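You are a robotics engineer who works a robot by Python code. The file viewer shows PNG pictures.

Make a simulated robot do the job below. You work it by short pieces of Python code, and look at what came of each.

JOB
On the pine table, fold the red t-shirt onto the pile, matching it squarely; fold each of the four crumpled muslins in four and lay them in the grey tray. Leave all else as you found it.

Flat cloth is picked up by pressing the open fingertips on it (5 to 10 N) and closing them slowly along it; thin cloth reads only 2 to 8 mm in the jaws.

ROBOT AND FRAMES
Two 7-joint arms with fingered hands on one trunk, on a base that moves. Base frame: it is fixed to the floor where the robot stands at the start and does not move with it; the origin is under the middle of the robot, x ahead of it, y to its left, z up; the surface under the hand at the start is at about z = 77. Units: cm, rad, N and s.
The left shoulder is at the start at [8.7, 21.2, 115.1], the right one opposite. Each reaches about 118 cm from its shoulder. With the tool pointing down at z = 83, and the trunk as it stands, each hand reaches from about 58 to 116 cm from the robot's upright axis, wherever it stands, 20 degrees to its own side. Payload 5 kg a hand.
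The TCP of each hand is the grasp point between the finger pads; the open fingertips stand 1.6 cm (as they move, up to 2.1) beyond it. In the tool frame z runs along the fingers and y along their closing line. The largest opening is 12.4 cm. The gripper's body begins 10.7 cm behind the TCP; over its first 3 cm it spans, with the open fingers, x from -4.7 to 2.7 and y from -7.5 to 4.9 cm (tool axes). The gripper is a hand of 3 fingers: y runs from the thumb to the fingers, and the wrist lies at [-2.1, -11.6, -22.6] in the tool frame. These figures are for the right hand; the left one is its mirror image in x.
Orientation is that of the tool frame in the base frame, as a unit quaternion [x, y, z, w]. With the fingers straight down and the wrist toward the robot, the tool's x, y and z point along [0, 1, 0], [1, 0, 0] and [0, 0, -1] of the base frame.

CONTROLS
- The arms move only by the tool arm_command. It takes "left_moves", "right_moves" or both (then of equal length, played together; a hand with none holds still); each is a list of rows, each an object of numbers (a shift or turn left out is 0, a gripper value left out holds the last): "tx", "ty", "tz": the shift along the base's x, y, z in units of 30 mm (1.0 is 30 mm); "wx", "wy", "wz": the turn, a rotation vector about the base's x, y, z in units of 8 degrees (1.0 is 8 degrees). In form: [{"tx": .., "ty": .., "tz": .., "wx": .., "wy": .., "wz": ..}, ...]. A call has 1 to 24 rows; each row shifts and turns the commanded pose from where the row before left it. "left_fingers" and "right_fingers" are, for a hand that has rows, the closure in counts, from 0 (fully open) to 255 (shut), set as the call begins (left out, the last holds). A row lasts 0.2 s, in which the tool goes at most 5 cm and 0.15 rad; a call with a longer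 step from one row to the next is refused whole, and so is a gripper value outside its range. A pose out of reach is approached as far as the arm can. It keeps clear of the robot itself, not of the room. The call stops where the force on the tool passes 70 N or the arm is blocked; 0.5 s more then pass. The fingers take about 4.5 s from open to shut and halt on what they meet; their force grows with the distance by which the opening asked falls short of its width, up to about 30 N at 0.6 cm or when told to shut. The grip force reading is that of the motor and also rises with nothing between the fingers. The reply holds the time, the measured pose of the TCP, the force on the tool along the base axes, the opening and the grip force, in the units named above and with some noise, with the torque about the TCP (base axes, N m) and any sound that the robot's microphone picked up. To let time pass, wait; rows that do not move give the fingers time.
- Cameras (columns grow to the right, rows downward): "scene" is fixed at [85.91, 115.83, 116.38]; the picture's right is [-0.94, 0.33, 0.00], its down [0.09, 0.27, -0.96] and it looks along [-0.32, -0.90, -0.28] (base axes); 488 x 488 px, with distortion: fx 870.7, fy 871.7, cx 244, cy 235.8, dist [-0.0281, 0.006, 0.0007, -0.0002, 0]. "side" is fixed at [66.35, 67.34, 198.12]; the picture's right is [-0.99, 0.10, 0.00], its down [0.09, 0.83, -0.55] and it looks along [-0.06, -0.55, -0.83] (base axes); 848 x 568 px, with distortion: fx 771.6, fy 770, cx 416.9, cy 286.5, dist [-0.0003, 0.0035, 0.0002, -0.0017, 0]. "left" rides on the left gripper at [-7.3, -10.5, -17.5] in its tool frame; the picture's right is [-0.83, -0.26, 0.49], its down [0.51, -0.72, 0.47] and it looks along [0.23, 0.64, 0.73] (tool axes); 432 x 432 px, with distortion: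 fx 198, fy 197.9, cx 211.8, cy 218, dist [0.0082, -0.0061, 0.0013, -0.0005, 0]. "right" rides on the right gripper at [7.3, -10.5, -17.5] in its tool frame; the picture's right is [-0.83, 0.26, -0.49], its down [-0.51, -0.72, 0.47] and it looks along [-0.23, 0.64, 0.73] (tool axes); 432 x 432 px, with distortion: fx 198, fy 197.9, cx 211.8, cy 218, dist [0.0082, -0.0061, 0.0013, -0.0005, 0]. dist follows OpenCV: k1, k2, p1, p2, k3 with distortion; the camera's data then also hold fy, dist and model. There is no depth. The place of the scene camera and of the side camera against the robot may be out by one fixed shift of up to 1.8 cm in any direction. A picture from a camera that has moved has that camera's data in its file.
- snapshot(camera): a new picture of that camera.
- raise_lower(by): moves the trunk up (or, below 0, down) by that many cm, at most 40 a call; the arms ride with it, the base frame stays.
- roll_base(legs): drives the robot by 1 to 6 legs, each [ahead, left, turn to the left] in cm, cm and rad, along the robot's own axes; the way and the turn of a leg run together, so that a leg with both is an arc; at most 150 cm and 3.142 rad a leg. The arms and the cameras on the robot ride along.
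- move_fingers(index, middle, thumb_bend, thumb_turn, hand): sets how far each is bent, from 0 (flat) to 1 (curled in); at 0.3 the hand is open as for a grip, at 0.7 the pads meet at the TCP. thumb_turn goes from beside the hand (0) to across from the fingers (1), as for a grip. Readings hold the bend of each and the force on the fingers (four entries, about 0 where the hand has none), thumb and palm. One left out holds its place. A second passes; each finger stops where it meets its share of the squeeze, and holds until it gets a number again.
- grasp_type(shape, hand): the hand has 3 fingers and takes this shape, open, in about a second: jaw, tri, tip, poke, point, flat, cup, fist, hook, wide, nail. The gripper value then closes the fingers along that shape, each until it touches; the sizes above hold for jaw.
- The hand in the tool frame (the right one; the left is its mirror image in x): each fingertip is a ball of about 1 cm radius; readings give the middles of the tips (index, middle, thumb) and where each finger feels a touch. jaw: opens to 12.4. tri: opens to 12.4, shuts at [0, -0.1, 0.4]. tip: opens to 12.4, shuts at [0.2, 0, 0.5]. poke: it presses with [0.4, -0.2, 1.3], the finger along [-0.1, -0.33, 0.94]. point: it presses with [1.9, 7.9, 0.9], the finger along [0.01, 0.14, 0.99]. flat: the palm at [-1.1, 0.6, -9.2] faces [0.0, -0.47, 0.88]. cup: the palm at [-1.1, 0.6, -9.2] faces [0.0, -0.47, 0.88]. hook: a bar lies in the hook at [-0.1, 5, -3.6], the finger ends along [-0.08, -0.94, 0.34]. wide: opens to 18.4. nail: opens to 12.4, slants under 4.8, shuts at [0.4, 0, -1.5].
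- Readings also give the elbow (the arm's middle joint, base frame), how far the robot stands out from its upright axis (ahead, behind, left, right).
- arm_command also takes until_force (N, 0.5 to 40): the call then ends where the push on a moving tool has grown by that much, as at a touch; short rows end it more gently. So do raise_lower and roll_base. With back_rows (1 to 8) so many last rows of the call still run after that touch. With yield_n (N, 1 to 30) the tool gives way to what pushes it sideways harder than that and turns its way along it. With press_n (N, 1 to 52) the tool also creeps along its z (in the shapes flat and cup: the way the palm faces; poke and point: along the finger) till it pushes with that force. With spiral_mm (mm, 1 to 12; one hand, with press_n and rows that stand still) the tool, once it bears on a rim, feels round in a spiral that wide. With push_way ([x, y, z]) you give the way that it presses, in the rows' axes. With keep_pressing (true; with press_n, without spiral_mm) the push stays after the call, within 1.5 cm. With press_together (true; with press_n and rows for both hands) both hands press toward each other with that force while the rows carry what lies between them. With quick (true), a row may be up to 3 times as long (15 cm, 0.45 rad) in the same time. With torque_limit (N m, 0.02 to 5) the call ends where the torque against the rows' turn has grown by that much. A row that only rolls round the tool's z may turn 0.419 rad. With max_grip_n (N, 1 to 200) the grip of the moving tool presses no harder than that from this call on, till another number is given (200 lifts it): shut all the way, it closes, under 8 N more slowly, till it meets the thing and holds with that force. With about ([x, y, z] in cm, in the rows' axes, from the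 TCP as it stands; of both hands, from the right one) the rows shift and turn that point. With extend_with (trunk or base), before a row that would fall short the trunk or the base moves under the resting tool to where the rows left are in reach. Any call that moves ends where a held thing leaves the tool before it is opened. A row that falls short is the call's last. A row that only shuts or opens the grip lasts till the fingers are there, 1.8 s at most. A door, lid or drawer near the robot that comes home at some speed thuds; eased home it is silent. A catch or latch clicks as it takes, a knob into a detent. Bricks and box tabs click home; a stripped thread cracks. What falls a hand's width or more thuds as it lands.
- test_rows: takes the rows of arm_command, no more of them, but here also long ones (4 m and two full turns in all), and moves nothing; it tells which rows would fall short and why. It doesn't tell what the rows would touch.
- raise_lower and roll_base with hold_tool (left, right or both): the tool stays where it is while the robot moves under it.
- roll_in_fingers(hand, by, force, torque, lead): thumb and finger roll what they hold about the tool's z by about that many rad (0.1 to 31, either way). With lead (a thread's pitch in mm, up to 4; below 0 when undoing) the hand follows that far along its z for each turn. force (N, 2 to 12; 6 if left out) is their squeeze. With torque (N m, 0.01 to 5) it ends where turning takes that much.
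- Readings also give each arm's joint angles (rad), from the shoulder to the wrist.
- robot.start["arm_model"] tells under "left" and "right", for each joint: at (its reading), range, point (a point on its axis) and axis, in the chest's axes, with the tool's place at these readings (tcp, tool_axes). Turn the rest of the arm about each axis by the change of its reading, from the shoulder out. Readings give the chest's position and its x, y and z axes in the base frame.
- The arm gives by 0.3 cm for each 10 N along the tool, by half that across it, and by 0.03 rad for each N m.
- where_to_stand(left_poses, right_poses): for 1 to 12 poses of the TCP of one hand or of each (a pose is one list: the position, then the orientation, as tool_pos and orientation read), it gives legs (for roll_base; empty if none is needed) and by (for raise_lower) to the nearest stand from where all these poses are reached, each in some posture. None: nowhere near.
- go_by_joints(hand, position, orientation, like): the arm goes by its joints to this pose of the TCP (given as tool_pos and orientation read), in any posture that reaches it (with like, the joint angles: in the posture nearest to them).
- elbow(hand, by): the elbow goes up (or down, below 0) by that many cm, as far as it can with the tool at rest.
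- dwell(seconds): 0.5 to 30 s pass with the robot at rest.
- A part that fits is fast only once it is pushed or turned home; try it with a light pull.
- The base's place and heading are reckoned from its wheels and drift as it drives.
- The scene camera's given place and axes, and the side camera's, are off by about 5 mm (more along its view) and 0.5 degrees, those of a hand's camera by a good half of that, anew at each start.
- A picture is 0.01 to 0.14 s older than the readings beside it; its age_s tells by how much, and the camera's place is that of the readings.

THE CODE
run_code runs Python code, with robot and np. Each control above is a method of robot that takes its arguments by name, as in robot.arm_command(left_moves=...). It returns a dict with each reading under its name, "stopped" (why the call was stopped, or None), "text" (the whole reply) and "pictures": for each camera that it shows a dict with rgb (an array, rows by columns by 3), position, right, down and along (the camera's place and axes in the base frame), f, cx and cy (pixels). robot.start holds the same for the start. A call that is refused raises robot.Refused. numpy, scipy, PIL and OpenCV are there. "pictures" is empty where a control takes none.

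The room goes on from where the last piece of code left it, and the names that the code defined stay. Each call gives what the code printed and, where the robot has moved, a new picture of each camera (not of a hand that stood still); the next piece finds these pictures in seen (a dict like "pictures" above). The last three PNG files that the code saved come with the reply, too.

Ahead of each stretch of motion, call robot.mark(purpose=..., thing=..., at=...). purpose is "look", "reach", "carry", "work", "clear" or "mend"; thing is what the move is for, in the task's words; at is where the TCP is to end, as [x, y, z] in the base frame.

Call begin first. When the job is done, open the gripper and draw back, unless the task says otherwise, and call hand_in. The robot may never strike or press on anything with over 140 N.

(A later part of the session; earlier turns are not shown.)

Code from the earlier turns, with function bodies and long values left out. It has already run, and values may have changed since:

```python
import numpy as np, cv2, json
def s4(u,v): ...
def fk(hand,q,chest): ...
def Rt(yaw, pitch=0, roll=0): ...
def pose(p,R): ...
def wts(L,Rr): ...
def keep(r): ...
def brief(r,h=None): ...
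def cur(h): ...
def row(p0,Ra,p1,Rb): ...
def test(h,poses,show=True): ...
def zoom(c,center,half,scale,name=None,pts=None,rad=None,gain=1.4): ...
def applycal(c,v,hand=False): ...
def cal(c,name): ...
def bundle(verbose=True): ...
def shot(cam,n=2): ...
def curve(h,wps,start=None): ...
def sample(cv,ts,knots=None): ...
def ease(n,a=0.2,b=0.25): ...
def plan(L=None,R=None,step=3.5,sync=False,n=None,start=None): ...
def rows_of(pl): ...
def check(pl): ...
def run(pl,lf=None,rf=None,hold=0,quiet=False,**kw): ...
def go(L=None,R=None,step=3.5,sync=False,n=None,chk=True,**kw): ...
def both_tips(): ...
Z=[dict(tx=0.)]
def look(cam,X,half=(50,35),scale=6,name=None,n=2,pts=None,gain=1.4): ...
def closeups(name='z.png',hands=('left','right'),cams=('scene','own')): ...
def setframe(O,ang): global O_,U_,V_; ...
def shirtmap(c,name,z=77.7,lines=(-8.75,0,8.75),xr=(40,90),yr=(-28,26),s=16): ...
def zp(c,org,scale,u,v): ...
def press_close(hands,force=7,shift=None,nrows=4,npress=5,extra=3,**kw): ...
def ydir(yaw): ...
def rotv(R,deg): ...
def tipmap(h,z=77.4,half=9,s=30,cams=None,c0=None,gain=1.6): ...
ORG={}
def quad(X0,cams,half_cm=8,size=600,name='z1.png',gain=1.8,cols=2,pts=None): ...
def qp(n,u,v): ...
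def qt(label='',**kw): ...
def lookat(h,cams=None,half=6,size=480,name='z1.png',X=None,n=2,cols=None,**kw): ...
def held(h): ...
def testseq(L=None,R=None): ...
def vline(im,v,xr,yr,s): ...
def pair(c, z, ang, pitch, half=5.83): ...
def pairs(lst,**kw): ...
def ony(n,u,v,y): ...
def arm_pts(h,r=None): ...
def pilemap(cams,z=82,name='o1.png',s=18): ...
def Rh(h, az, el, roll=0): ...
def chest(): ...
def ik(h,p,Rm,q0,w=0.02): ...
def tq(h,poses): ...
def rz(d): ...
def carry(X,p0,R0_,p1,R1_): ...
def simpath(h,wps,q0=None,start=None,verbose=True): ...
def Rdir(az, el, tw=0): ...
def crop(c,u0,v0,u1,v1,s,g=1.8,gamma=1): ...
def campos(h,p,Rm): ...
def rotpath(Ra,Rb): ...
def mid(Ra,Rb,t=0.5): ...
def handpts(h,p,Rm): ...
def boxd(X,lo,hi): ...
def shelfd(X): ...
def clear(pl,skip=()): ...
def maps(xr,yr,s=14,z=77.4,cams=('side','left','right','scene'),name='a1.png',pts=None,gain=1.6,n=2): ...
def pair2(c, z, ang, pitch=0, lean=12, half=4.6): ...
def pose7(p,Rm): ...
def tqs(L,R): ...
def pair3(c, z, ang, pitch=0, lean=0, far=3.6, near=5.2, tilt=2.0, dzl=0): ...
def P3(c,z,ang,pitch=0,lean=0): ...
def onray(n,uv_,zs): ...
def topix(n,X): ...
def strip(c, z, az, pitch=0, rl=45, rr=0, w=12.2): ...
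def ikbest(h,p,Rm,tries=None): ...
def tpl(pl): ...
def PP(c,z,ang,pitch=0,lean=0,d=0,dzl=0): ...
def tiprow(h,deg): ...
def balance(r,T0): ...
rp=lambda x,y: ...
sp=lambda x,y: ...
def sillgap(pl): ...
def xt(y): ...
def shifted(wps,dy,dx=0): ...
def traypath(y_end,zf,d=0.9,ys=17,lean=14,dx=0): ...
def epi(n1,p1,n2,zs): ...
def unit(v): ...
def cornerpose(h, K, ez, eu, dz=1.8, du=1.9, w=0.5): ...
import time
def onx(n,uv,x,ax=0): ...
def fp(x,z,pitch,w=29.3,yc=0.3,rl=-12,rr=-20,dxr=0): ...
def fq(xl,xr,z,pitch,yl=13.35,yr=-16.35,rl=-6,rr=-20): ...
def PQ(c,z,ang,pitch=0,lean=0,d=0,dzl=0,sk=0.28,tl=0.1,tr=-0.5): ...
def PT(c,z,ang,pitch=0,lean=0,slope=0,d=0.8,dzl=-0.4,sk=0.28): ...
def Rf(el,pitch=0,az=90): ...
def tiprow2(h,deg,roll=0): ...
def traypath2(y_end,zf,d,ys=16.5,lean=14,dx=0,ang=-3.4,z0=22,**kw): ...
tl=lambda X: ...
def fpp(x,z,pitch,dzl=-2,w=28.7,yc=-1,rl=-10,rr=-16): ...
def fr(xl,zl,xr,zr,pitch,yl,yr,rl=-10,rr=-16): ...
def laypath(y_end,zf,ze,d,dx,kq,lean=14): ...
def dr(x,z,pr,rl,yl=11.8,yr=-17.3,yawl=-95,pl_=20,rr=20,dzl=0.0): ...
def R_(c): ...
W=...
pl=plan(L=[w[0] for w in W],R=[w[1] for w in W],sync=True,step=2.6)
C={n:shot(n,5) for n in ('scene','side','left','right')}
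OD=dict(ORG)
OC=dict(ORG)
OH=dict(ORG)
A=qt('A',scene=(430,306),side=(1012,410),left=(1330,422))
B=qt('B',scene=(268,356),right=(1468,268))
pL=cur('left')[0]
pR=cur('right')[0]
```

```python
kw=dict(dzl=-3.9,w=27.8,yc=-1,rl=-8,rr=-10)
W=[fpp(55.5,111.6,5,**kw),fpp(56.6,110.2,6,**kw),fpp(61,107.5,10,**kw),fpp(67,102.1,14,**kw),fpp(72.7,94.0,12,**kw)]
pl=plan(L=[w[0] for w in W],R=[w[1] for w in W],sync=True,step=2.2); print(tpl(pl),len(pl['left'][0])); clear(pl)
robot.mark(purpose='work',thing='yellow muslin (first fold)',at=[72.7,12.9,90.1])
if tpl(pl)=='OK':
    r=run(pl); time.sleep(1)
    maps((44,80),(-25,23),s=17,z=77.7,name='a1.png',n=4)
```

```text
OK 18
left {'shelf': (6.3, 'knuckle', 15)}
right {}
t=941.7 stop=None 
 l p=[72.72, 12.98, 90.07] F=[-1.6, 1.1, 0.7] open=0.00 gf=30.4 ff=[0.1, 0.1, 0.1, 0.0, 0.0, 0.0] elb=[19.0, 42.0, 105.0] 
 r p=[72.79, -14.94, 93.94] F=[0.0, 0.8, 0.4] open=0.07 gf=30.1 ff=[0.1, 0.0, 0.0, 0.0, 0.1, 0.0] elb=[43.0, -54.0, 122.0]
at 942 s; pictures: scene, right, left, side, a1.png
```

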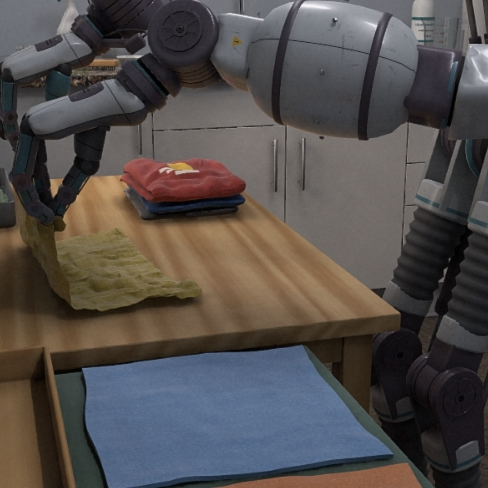

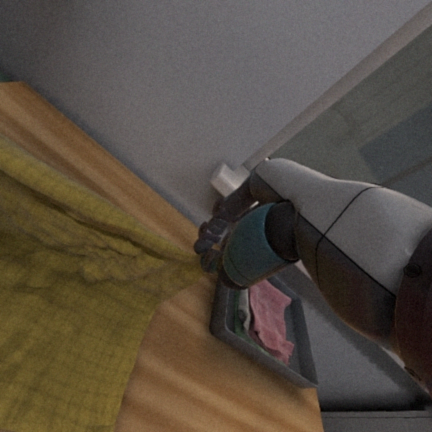

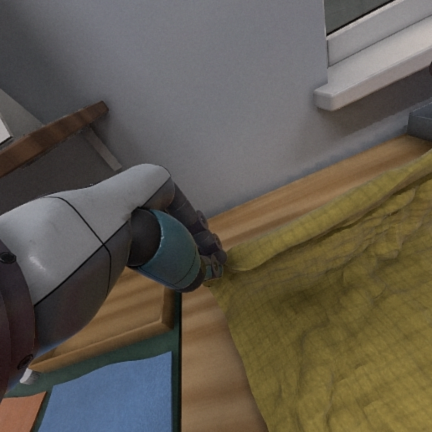

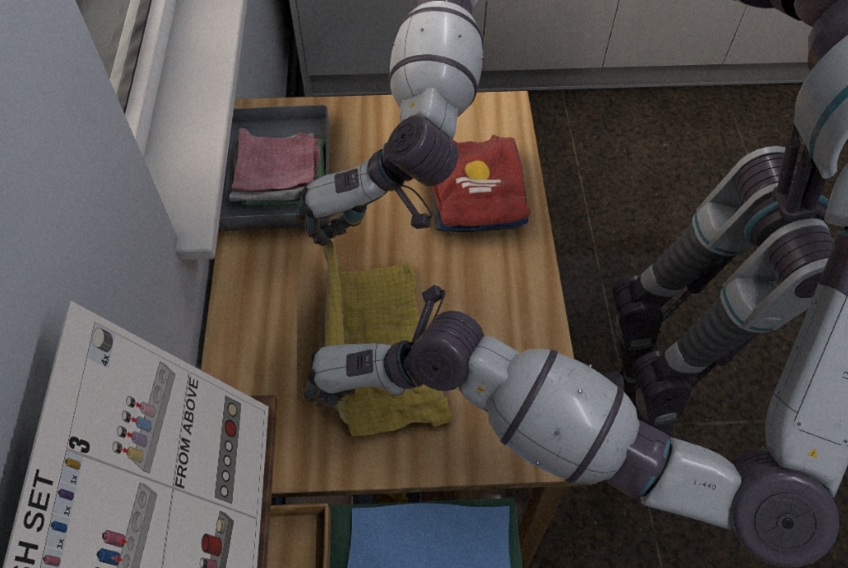

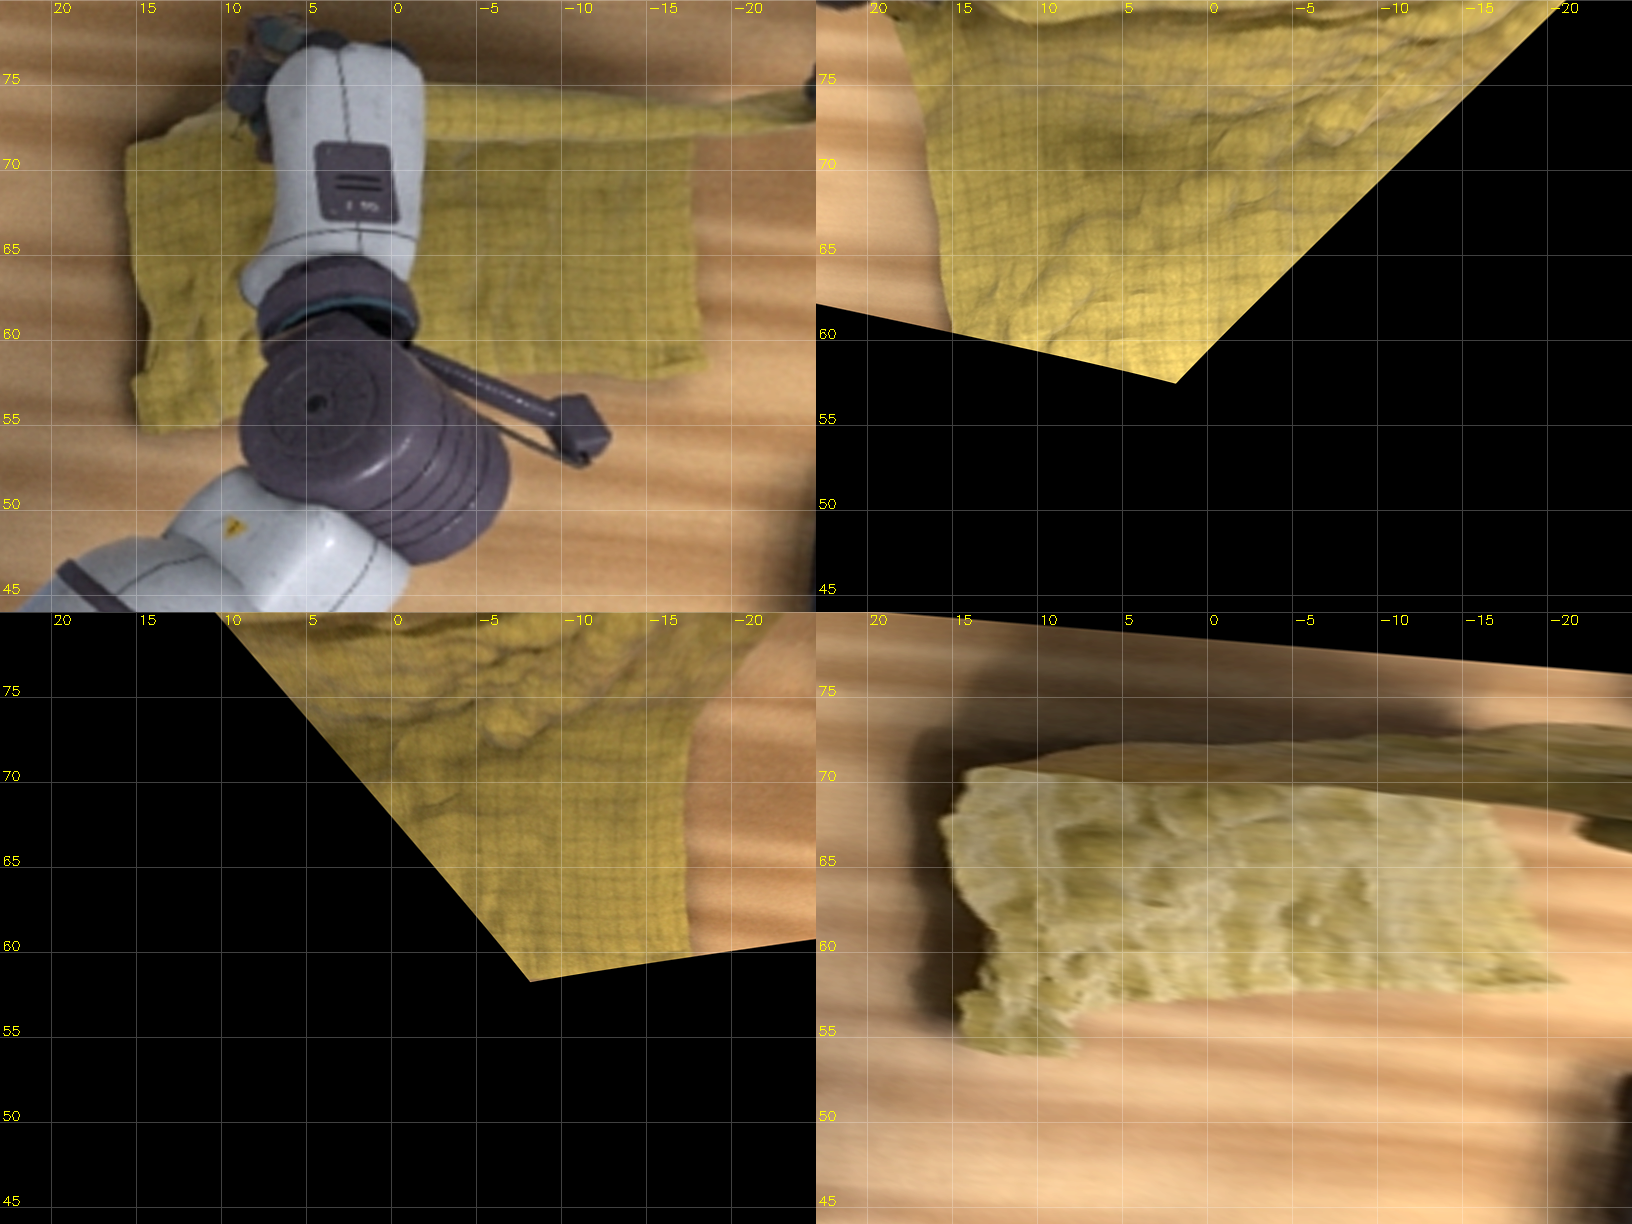

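```python
k2=dict(rl=-9,rr=-12)
W=[fr(72.2,89.2,73.5,92.9,9,12.8,-15.0,**k2),fr(69.5,87.8,71.2,91.1,6,12.6,-15.1,**k2),fr(64.8,84.6,65.6,86.4,2,12.4,-15.3,**k2),fr(60.1,81.6,60.8,81.8,0,12.3,-15.5,**k2)]
pl=plan(L=[w[0] for w in W],R=[w[1] for w in W],sync=True,step=1.8); print(tpl(pl),len(pl['left'][0])); clear(pl)
robot.mark(purpose='work',thing='yellow muslin (first fold)',at=[60.1,12.3,81.6])
if tpl(pl)=='OK':
    r=run(pl); time.sleep(1)
    maps((48,80),(-23,21),s=19,z=78,name='a1.png',n=4)
```

```text
OK 16
left {'shelf': (6.4, 'knuckle', 0)}
right {}
t=945.2 stop=None 
 l p=[60.14, 12.28, 81.68] F=[-1.2, 0.7, 0.7] open=0.00 gf=30.4 ff=[0.0, 0.0, 0.0, 0.1, 0.0, 0.0] elb=[13.0, 44.0, 105.0] 
 r p=[60.66, -15.49, 81.78] F=[-0.6, 0.4, 0.4] open=0.07 gf=29.7 ff=[0.2, 0.0, 0.0, 0.0, 0.0, 0.0] elb=[40.0, -55.0, 117.0]
at 945 s; pictures: scene, right, left, side, a1.png
```

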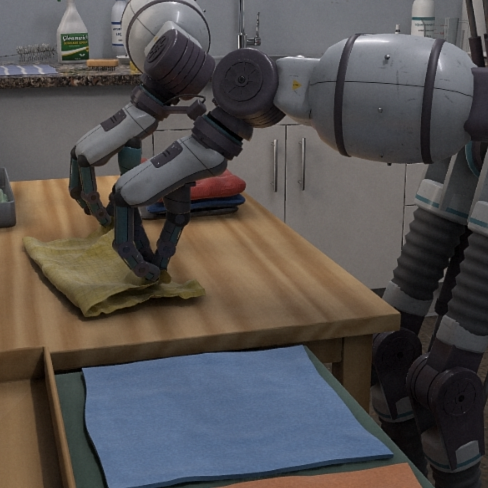

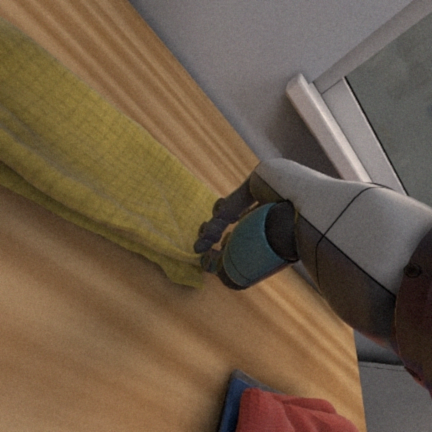

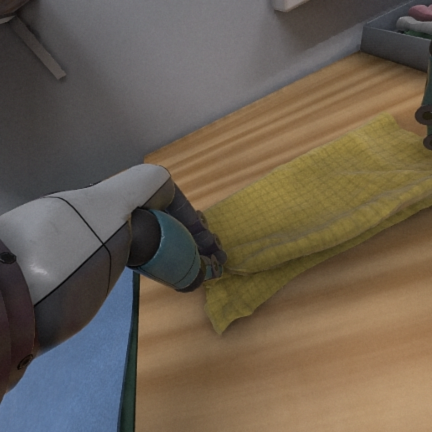

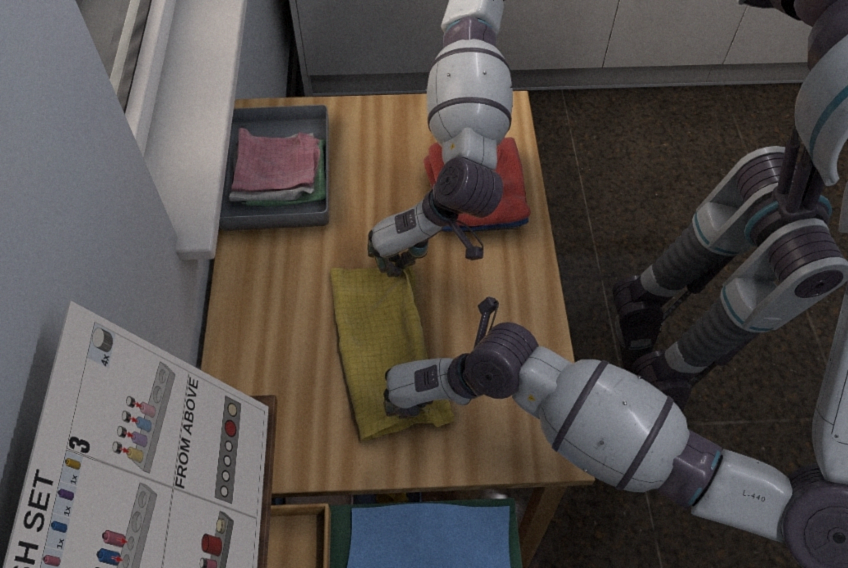

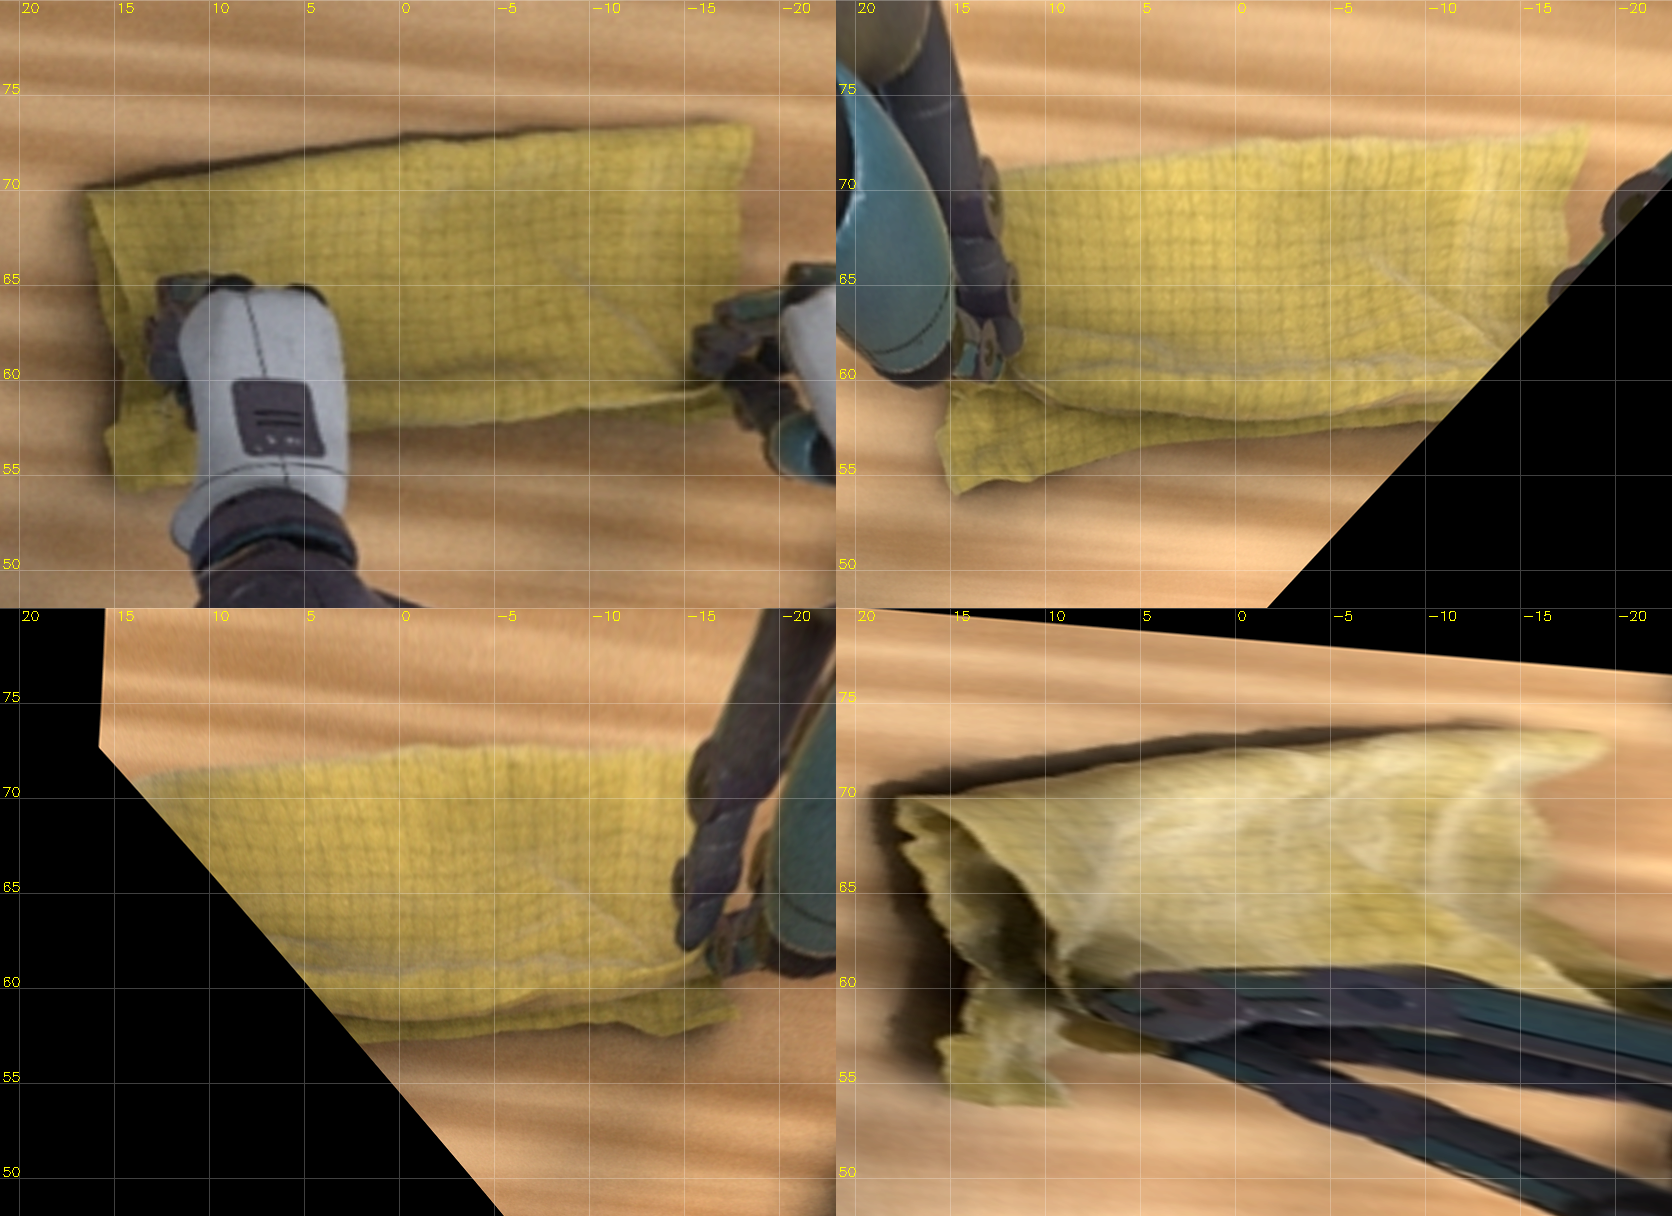

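```python
robot.mark(purpose='clear',thing='yellow muslin',at=[58.5,12.4,87])
r=go(L=[([59.1,12.4,81.4],Rt(0,-4,-9))],R=[([60.3,-15.5,81.5],Rt(0,-4,-12))],n=4,hold=1,lf=195,rf=198,quiet=True)
r=go(L=[([58.4,12.5,83.5],Rt(0,-4,-9)),([58.6,12.4,87.5],Rt(0,-3,-6))],R=[([59.8,-15.5,83.5],Rt(0,-4,-12)),([60,-15.3,87.5],Rt(0,-3,-8))],step=2.2,sync=True)
time.sleep(1)
maps((48,80),(-23,21),s=19,z=78,name='a1.png',n=5)
```

```text
t=947.7 stop=None 
 l p=[58.57, 12.39, 87.47] F=[-1.5, 0.8, 0.7] open=2.81 gf=0.0 ff=[0.0, 0.2, 0.0, 0.0, 0.0, 0.0] elb=[14.0, 46.0, 108.0] 
 r p=[59.89, -15.25, 87.59] F=[-0.8, -0.1, 0.8] open=2.84 gf=0.1 ff=[0.0, 0.0, 0.0, 0.0, 0.0, 0.0] elb=[40.0, -57.0, 119.0]
at 948 s; pictures: scene, right, left, side, a1.png
```

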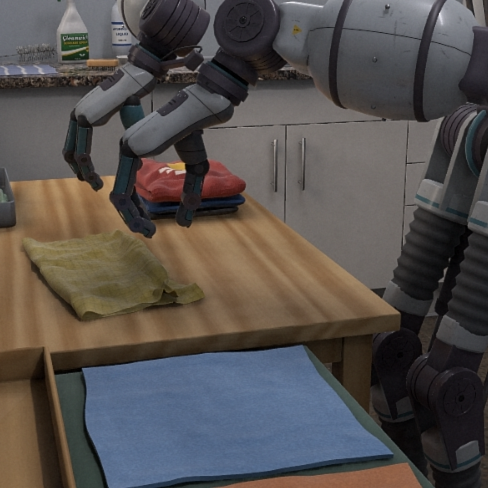

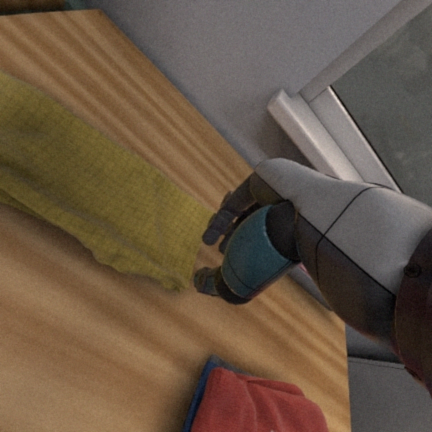

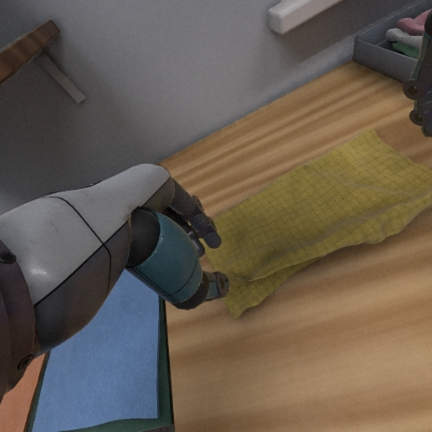

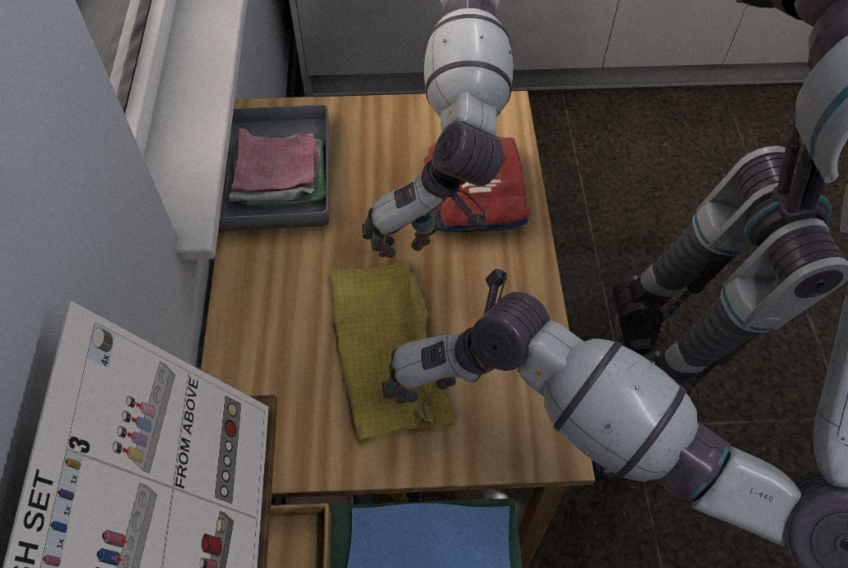

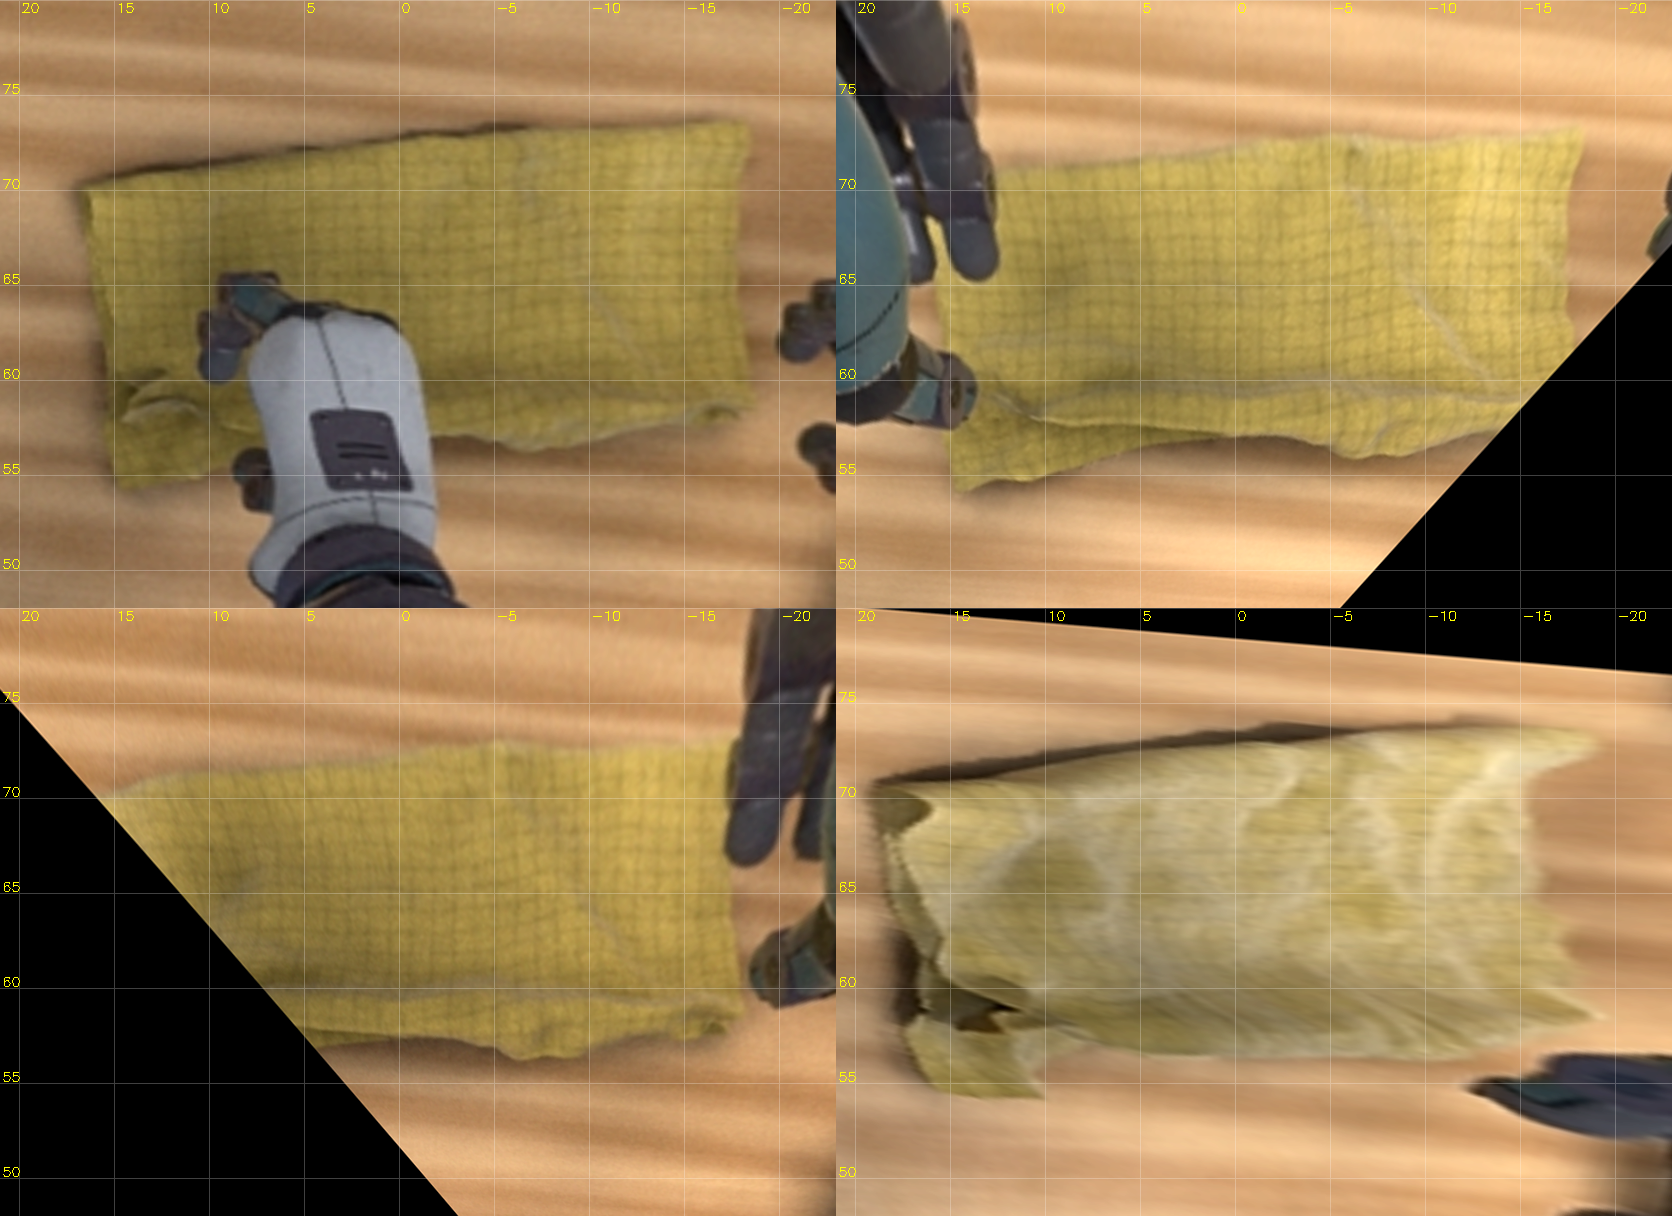

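```python
C={n:shot(n,10) for n in ('scene','side','left')}
quad([58,13,78.5],C,4.5,600,'q.png',gain=2.6,cols=3)
```

```text
at 948 s; pictures: q.png
```

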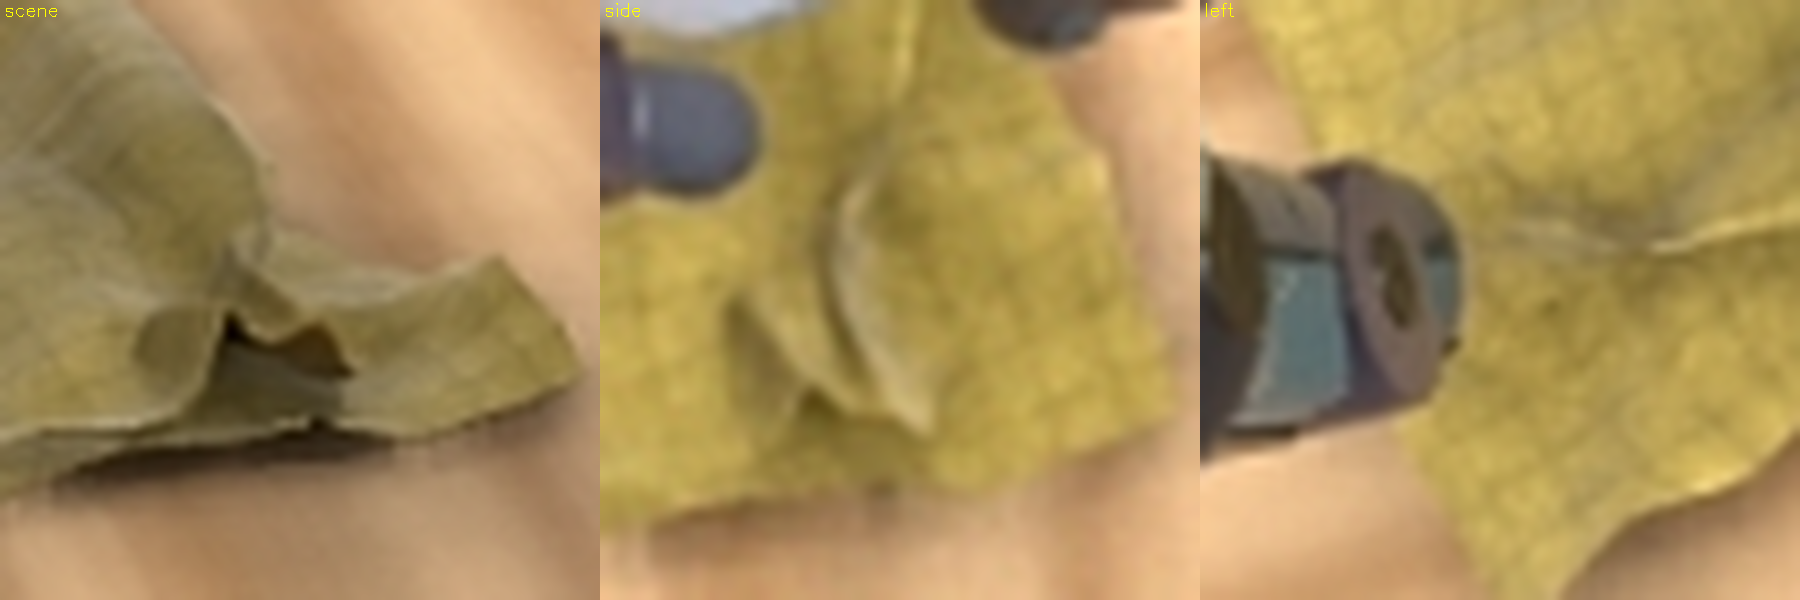

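```python
for lab,a,b in [('base',(185,412),(762,455)),('ridge1',(232,312),(805,390)),('valley',(275,345),(855,412)),('ridge2',(320,320),(890,405)),('tip',(352,375),(928,435)),('ridge2 in',(232,240),(845,215)),('ridge1 in',(160,315),(742,297)),('low side',(320,422),(885,482)),('low corner',(580,375),(1178,415)),('low near',(498,256),(1103,158))]:
    qt(lab,scene=a,side=b)
qt('edge',side=(905,80),left=(1790,215)); qt('edge',side=(862,190),left=(1640,248)); qt('r2',side=(845,280),left=(1520,225))
```

```text
base [60.33 14.62 77.71] [0.03 0.03]
ridge1 [59.59 14.29 79.07] [0.06 0.06]
valley [58.94 14.45 78.53] [0. 0.]
ridge2 [58.37 14.59 78.9 ] [0.08 0.08]
tip [57.87 14.71 78.03] [0.03 0.03]
ridge2 in [58.81 11.67 79.24] [0.03 0.03]
ridge1 in [60.28 12.51 78.51] [0.1 0.1]
low side [58.52 15.17 77.53] [0.05 0.05]
low corner [54.25 14.55 77.54] [0.04 0.04]
low near [54.65 10.78 78.24] [0.22 0.22]
edge [57.68  8.82 77.74] [0.14 0.14]
edge [58.29 10.88 78.08] [0.17 0.17]
r2 [58.92 12.45 78.75] [0.06 0.06]
at 948 s; pictures: none, as the robot has not moved
```

```python
Q=Rt(3,0,0)
robot.mark(purpose='mend',thing='upper near left corner of the yellow muslin',at=[59.1,12.9,79.0])
r=go(L=[([59.1,12.9,82],Q),([59.1,12.9,79.0],Q)],step=1.8,lf=200)
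C={n:shot(n,4) for n in ('scene','side','left')}
quad([58,13,78.5],C,4.5,600,'q2.png',gain=2.6,cols=3)
r=keep(robot.arm_command(left_moves=[dict(tx=-0.1)]*4+Z*3,left_fingers=255)); brief(r,'left'); print(r['left_fingertips'])
C={n:shot(n,4) for n in ('scene','side','left')}
quad([58,13,78.5],C,4.5,600,'q.png',gain=2.6,cols=3)
```

```text
t=949.2 stop=None 
 l p=[59.15, 12.93, 79.01] F=[-1.4, 0.9, 0.7] open=2.74 gf=0.2 ff=[0.0, 0.0, 0.0, 0.0, 0.1, 0.0] elb=[14.0, 43.0, 104.0]
t=951.0 stop=None 
 l p=[57.96, 12.89, 79.05] F=[-1.4, 0.7, 0.8] open=0.00 gf=30.0 ff=[0.0, 0.0, 0.1, 0.1, 0.0, 0.0] elb=[13.0, 43.0, 104.0]
[[-1.15, 0.04, 0.38], [1.53, -0.04, 0.28], [0.08, -0.69, 0.3]]
at 951 s; pictures: scene, left, side, q2.png, q.png
```

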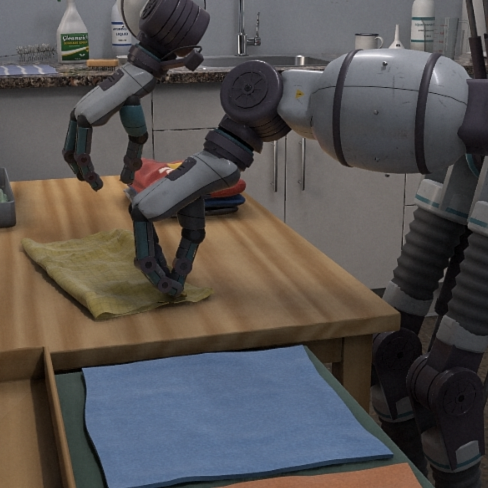

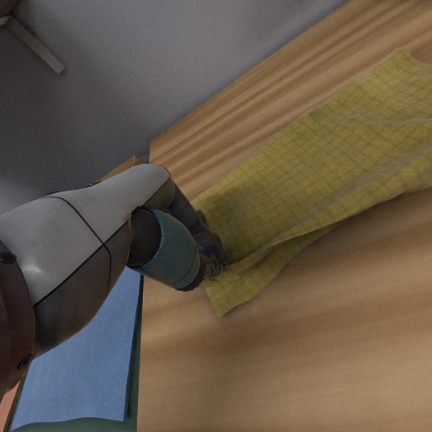

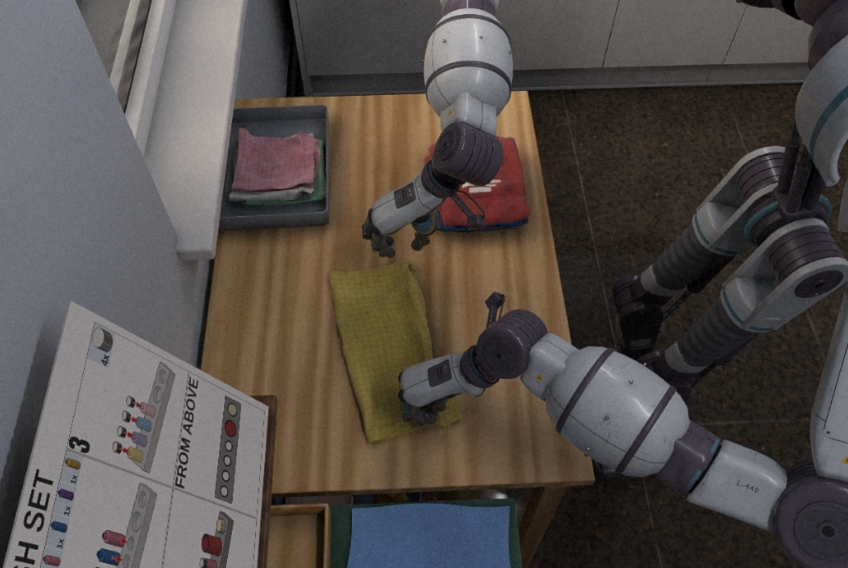

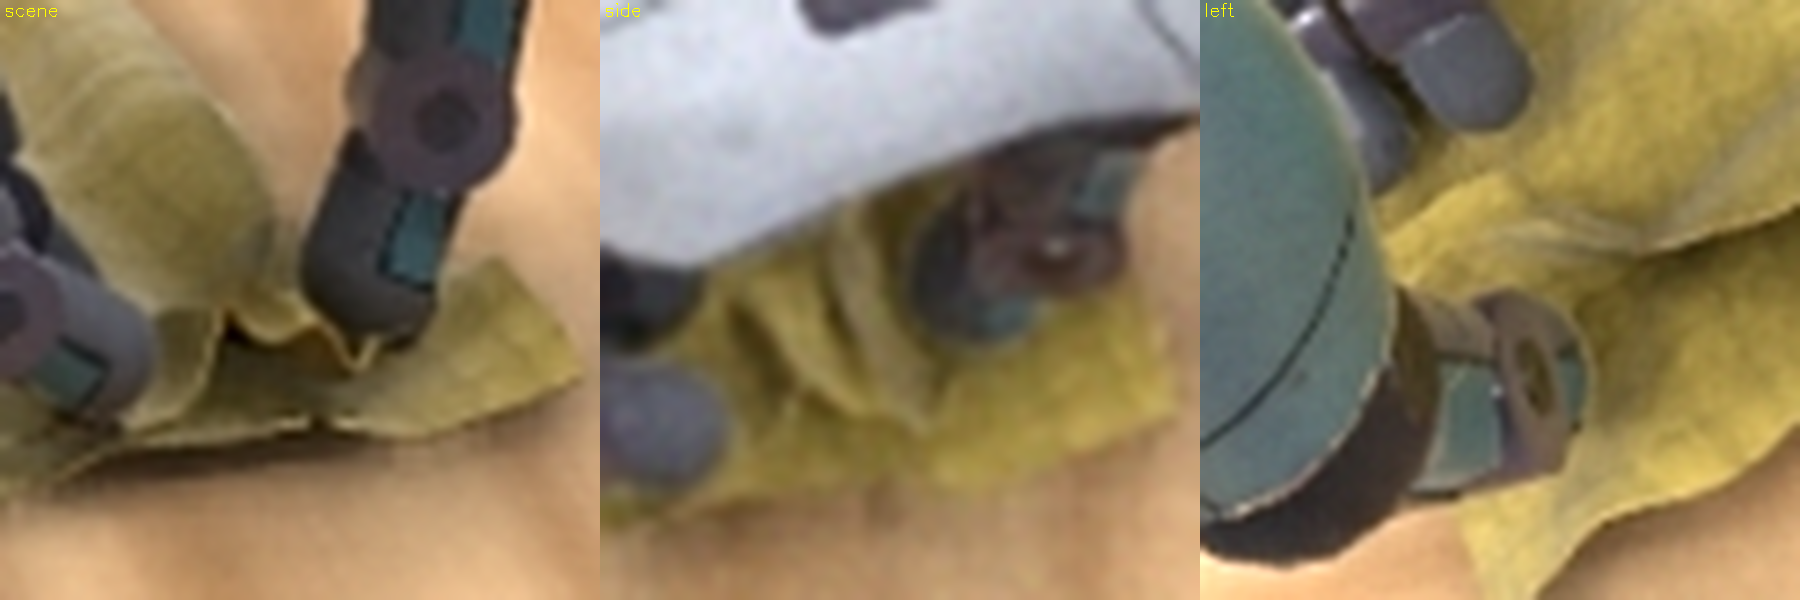

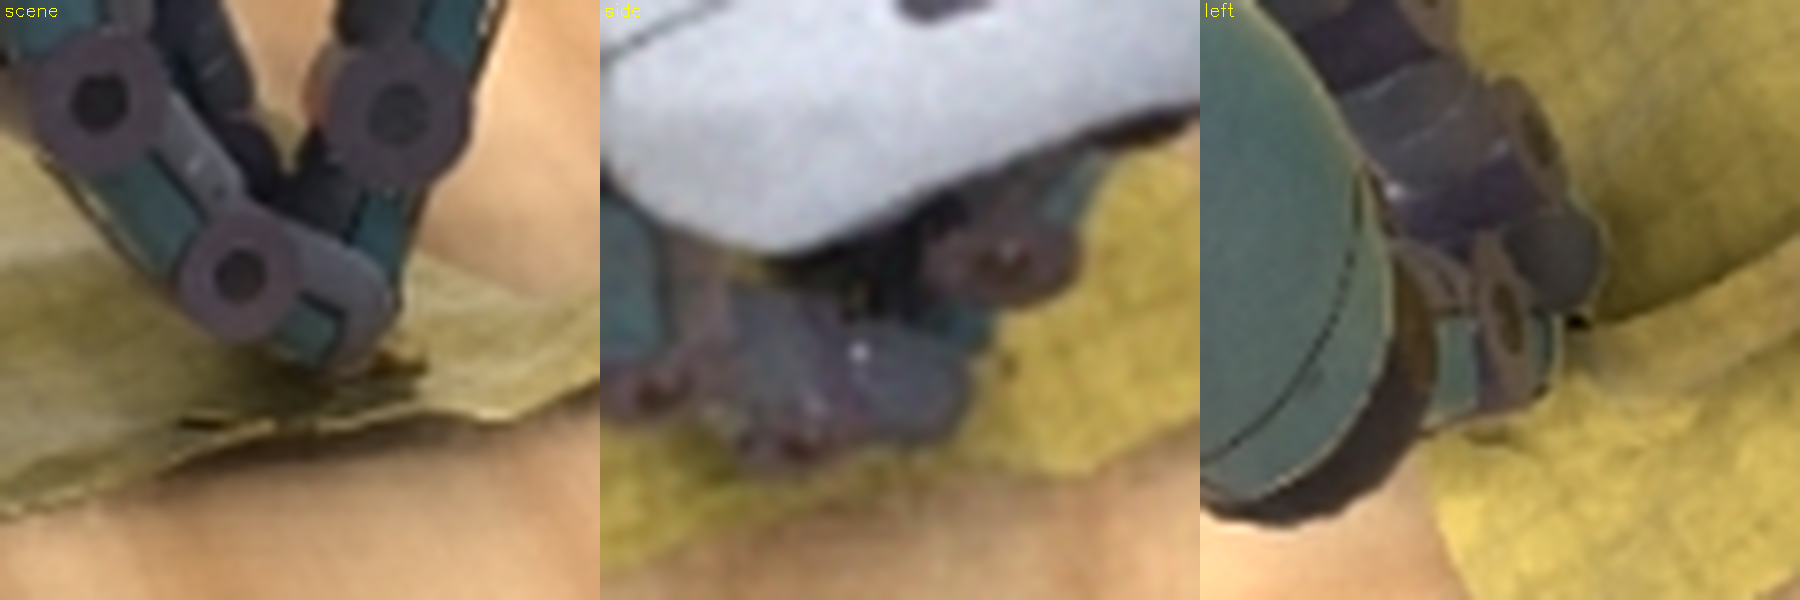

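```python
maps((48,78),(-4,21),s=26,z=77.8,cams=('side','left'),name='a1.png',n=5)
C={n:shot(n,4) for n in ('scene','side','left')}
quad([56,13,78.5],C,6,600,'q.png',gain=2.6,cols=3)
```

```text
at 951 s; pictures: a1.png, q.png
```

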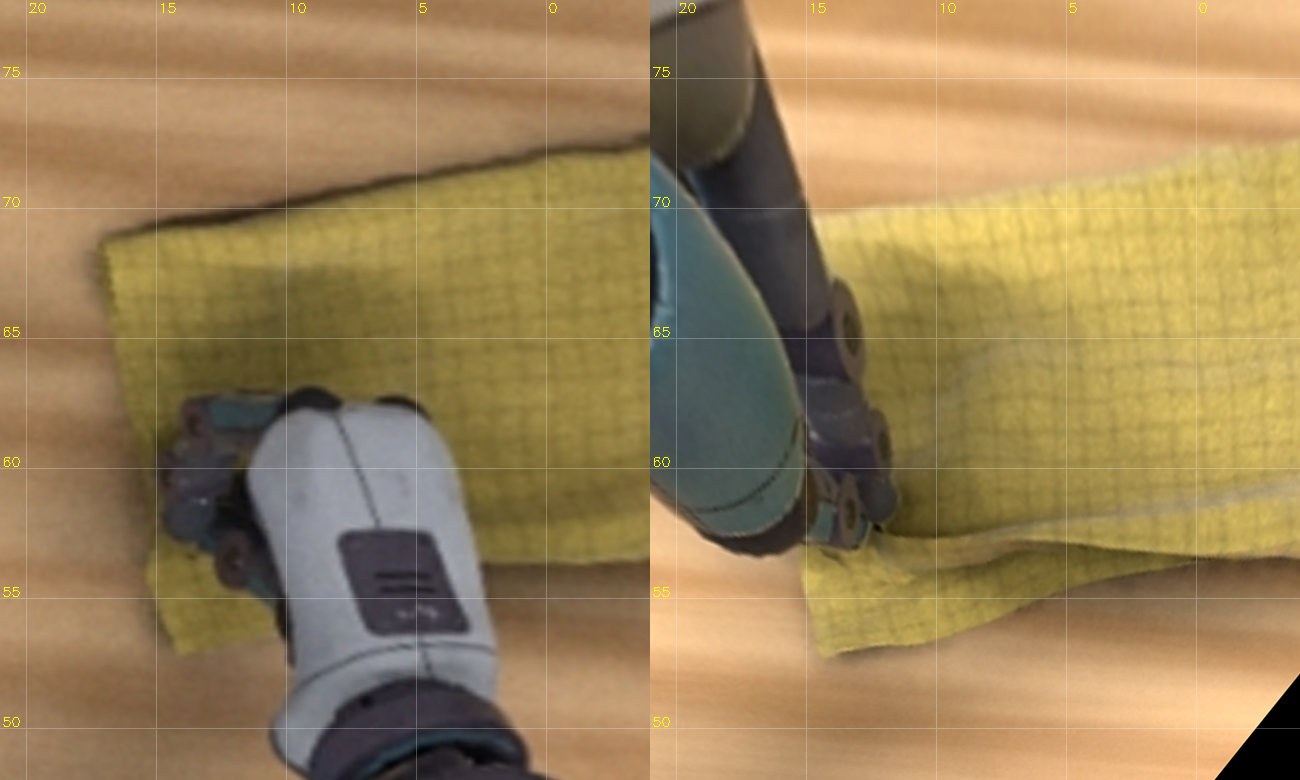

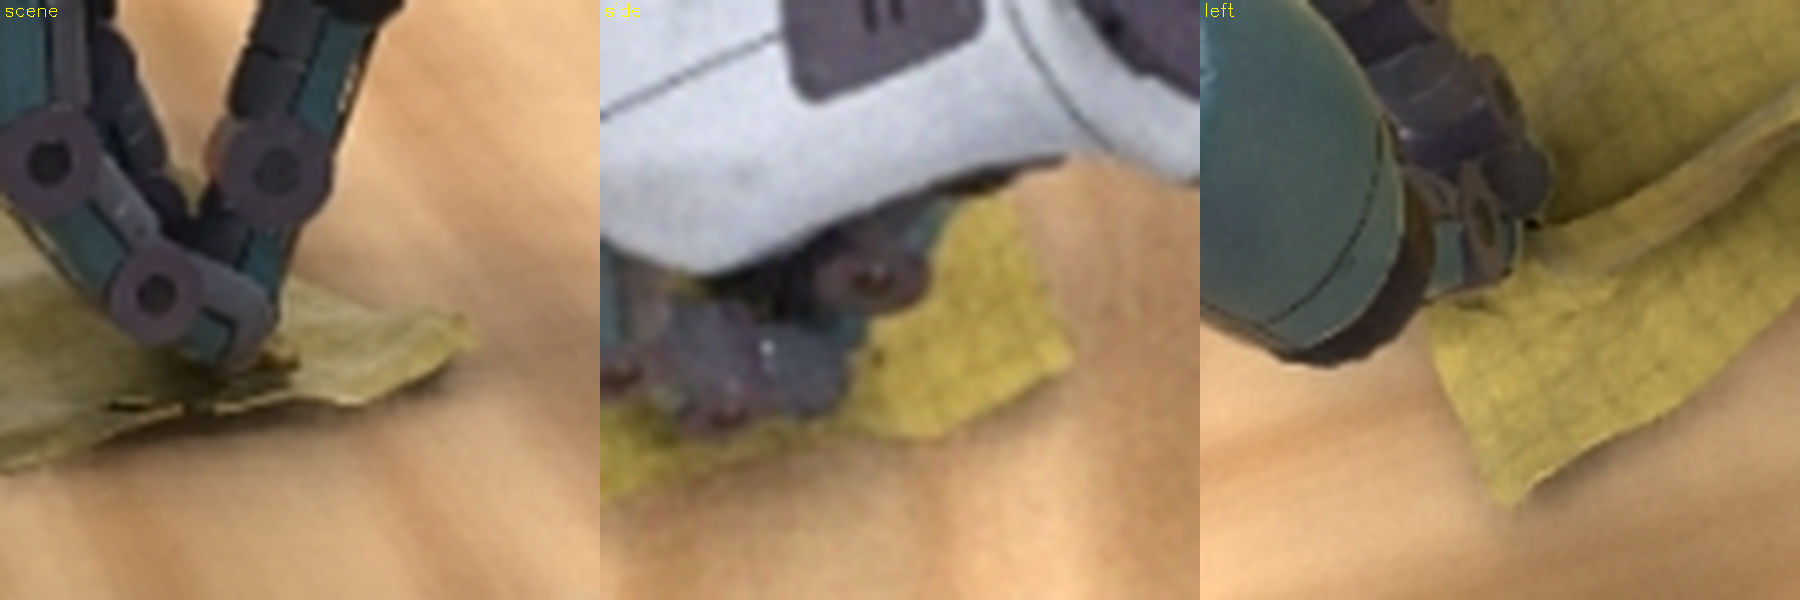

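```python
robot.mark(purpose='mend',thing='upper near left corner of the yellow muslin',at=[55.2,12.4,80.2])
r=go(L=[([58.2,12.8,82.2],Q),([56.8,12.6,83.2],Rt(4,-2,0))],step=1.2)
maps((48,78),(-4,21),s=26,z=77.8,cams=('side','left'),name='a1.png',n=5)
C={n:shot(n,4) for n in ('scene','side','left')}
quad([58,13,80],C,9,600,'q.png',gain=2.6,cols=3)
```

```text
t=952.9 stop=None 
 l p=[56.84, 12.64, 83.2] F=[-1.2, 0.8, 0.5] open=0.00 gf=3.2 ff=[0.0, 0.0, 0.1, 0.0, 0.1, 0.1] elb=[13.0, 44.0, 105.0]
at 953 s; pictures: scene, left, side, a1.png, q.png
```

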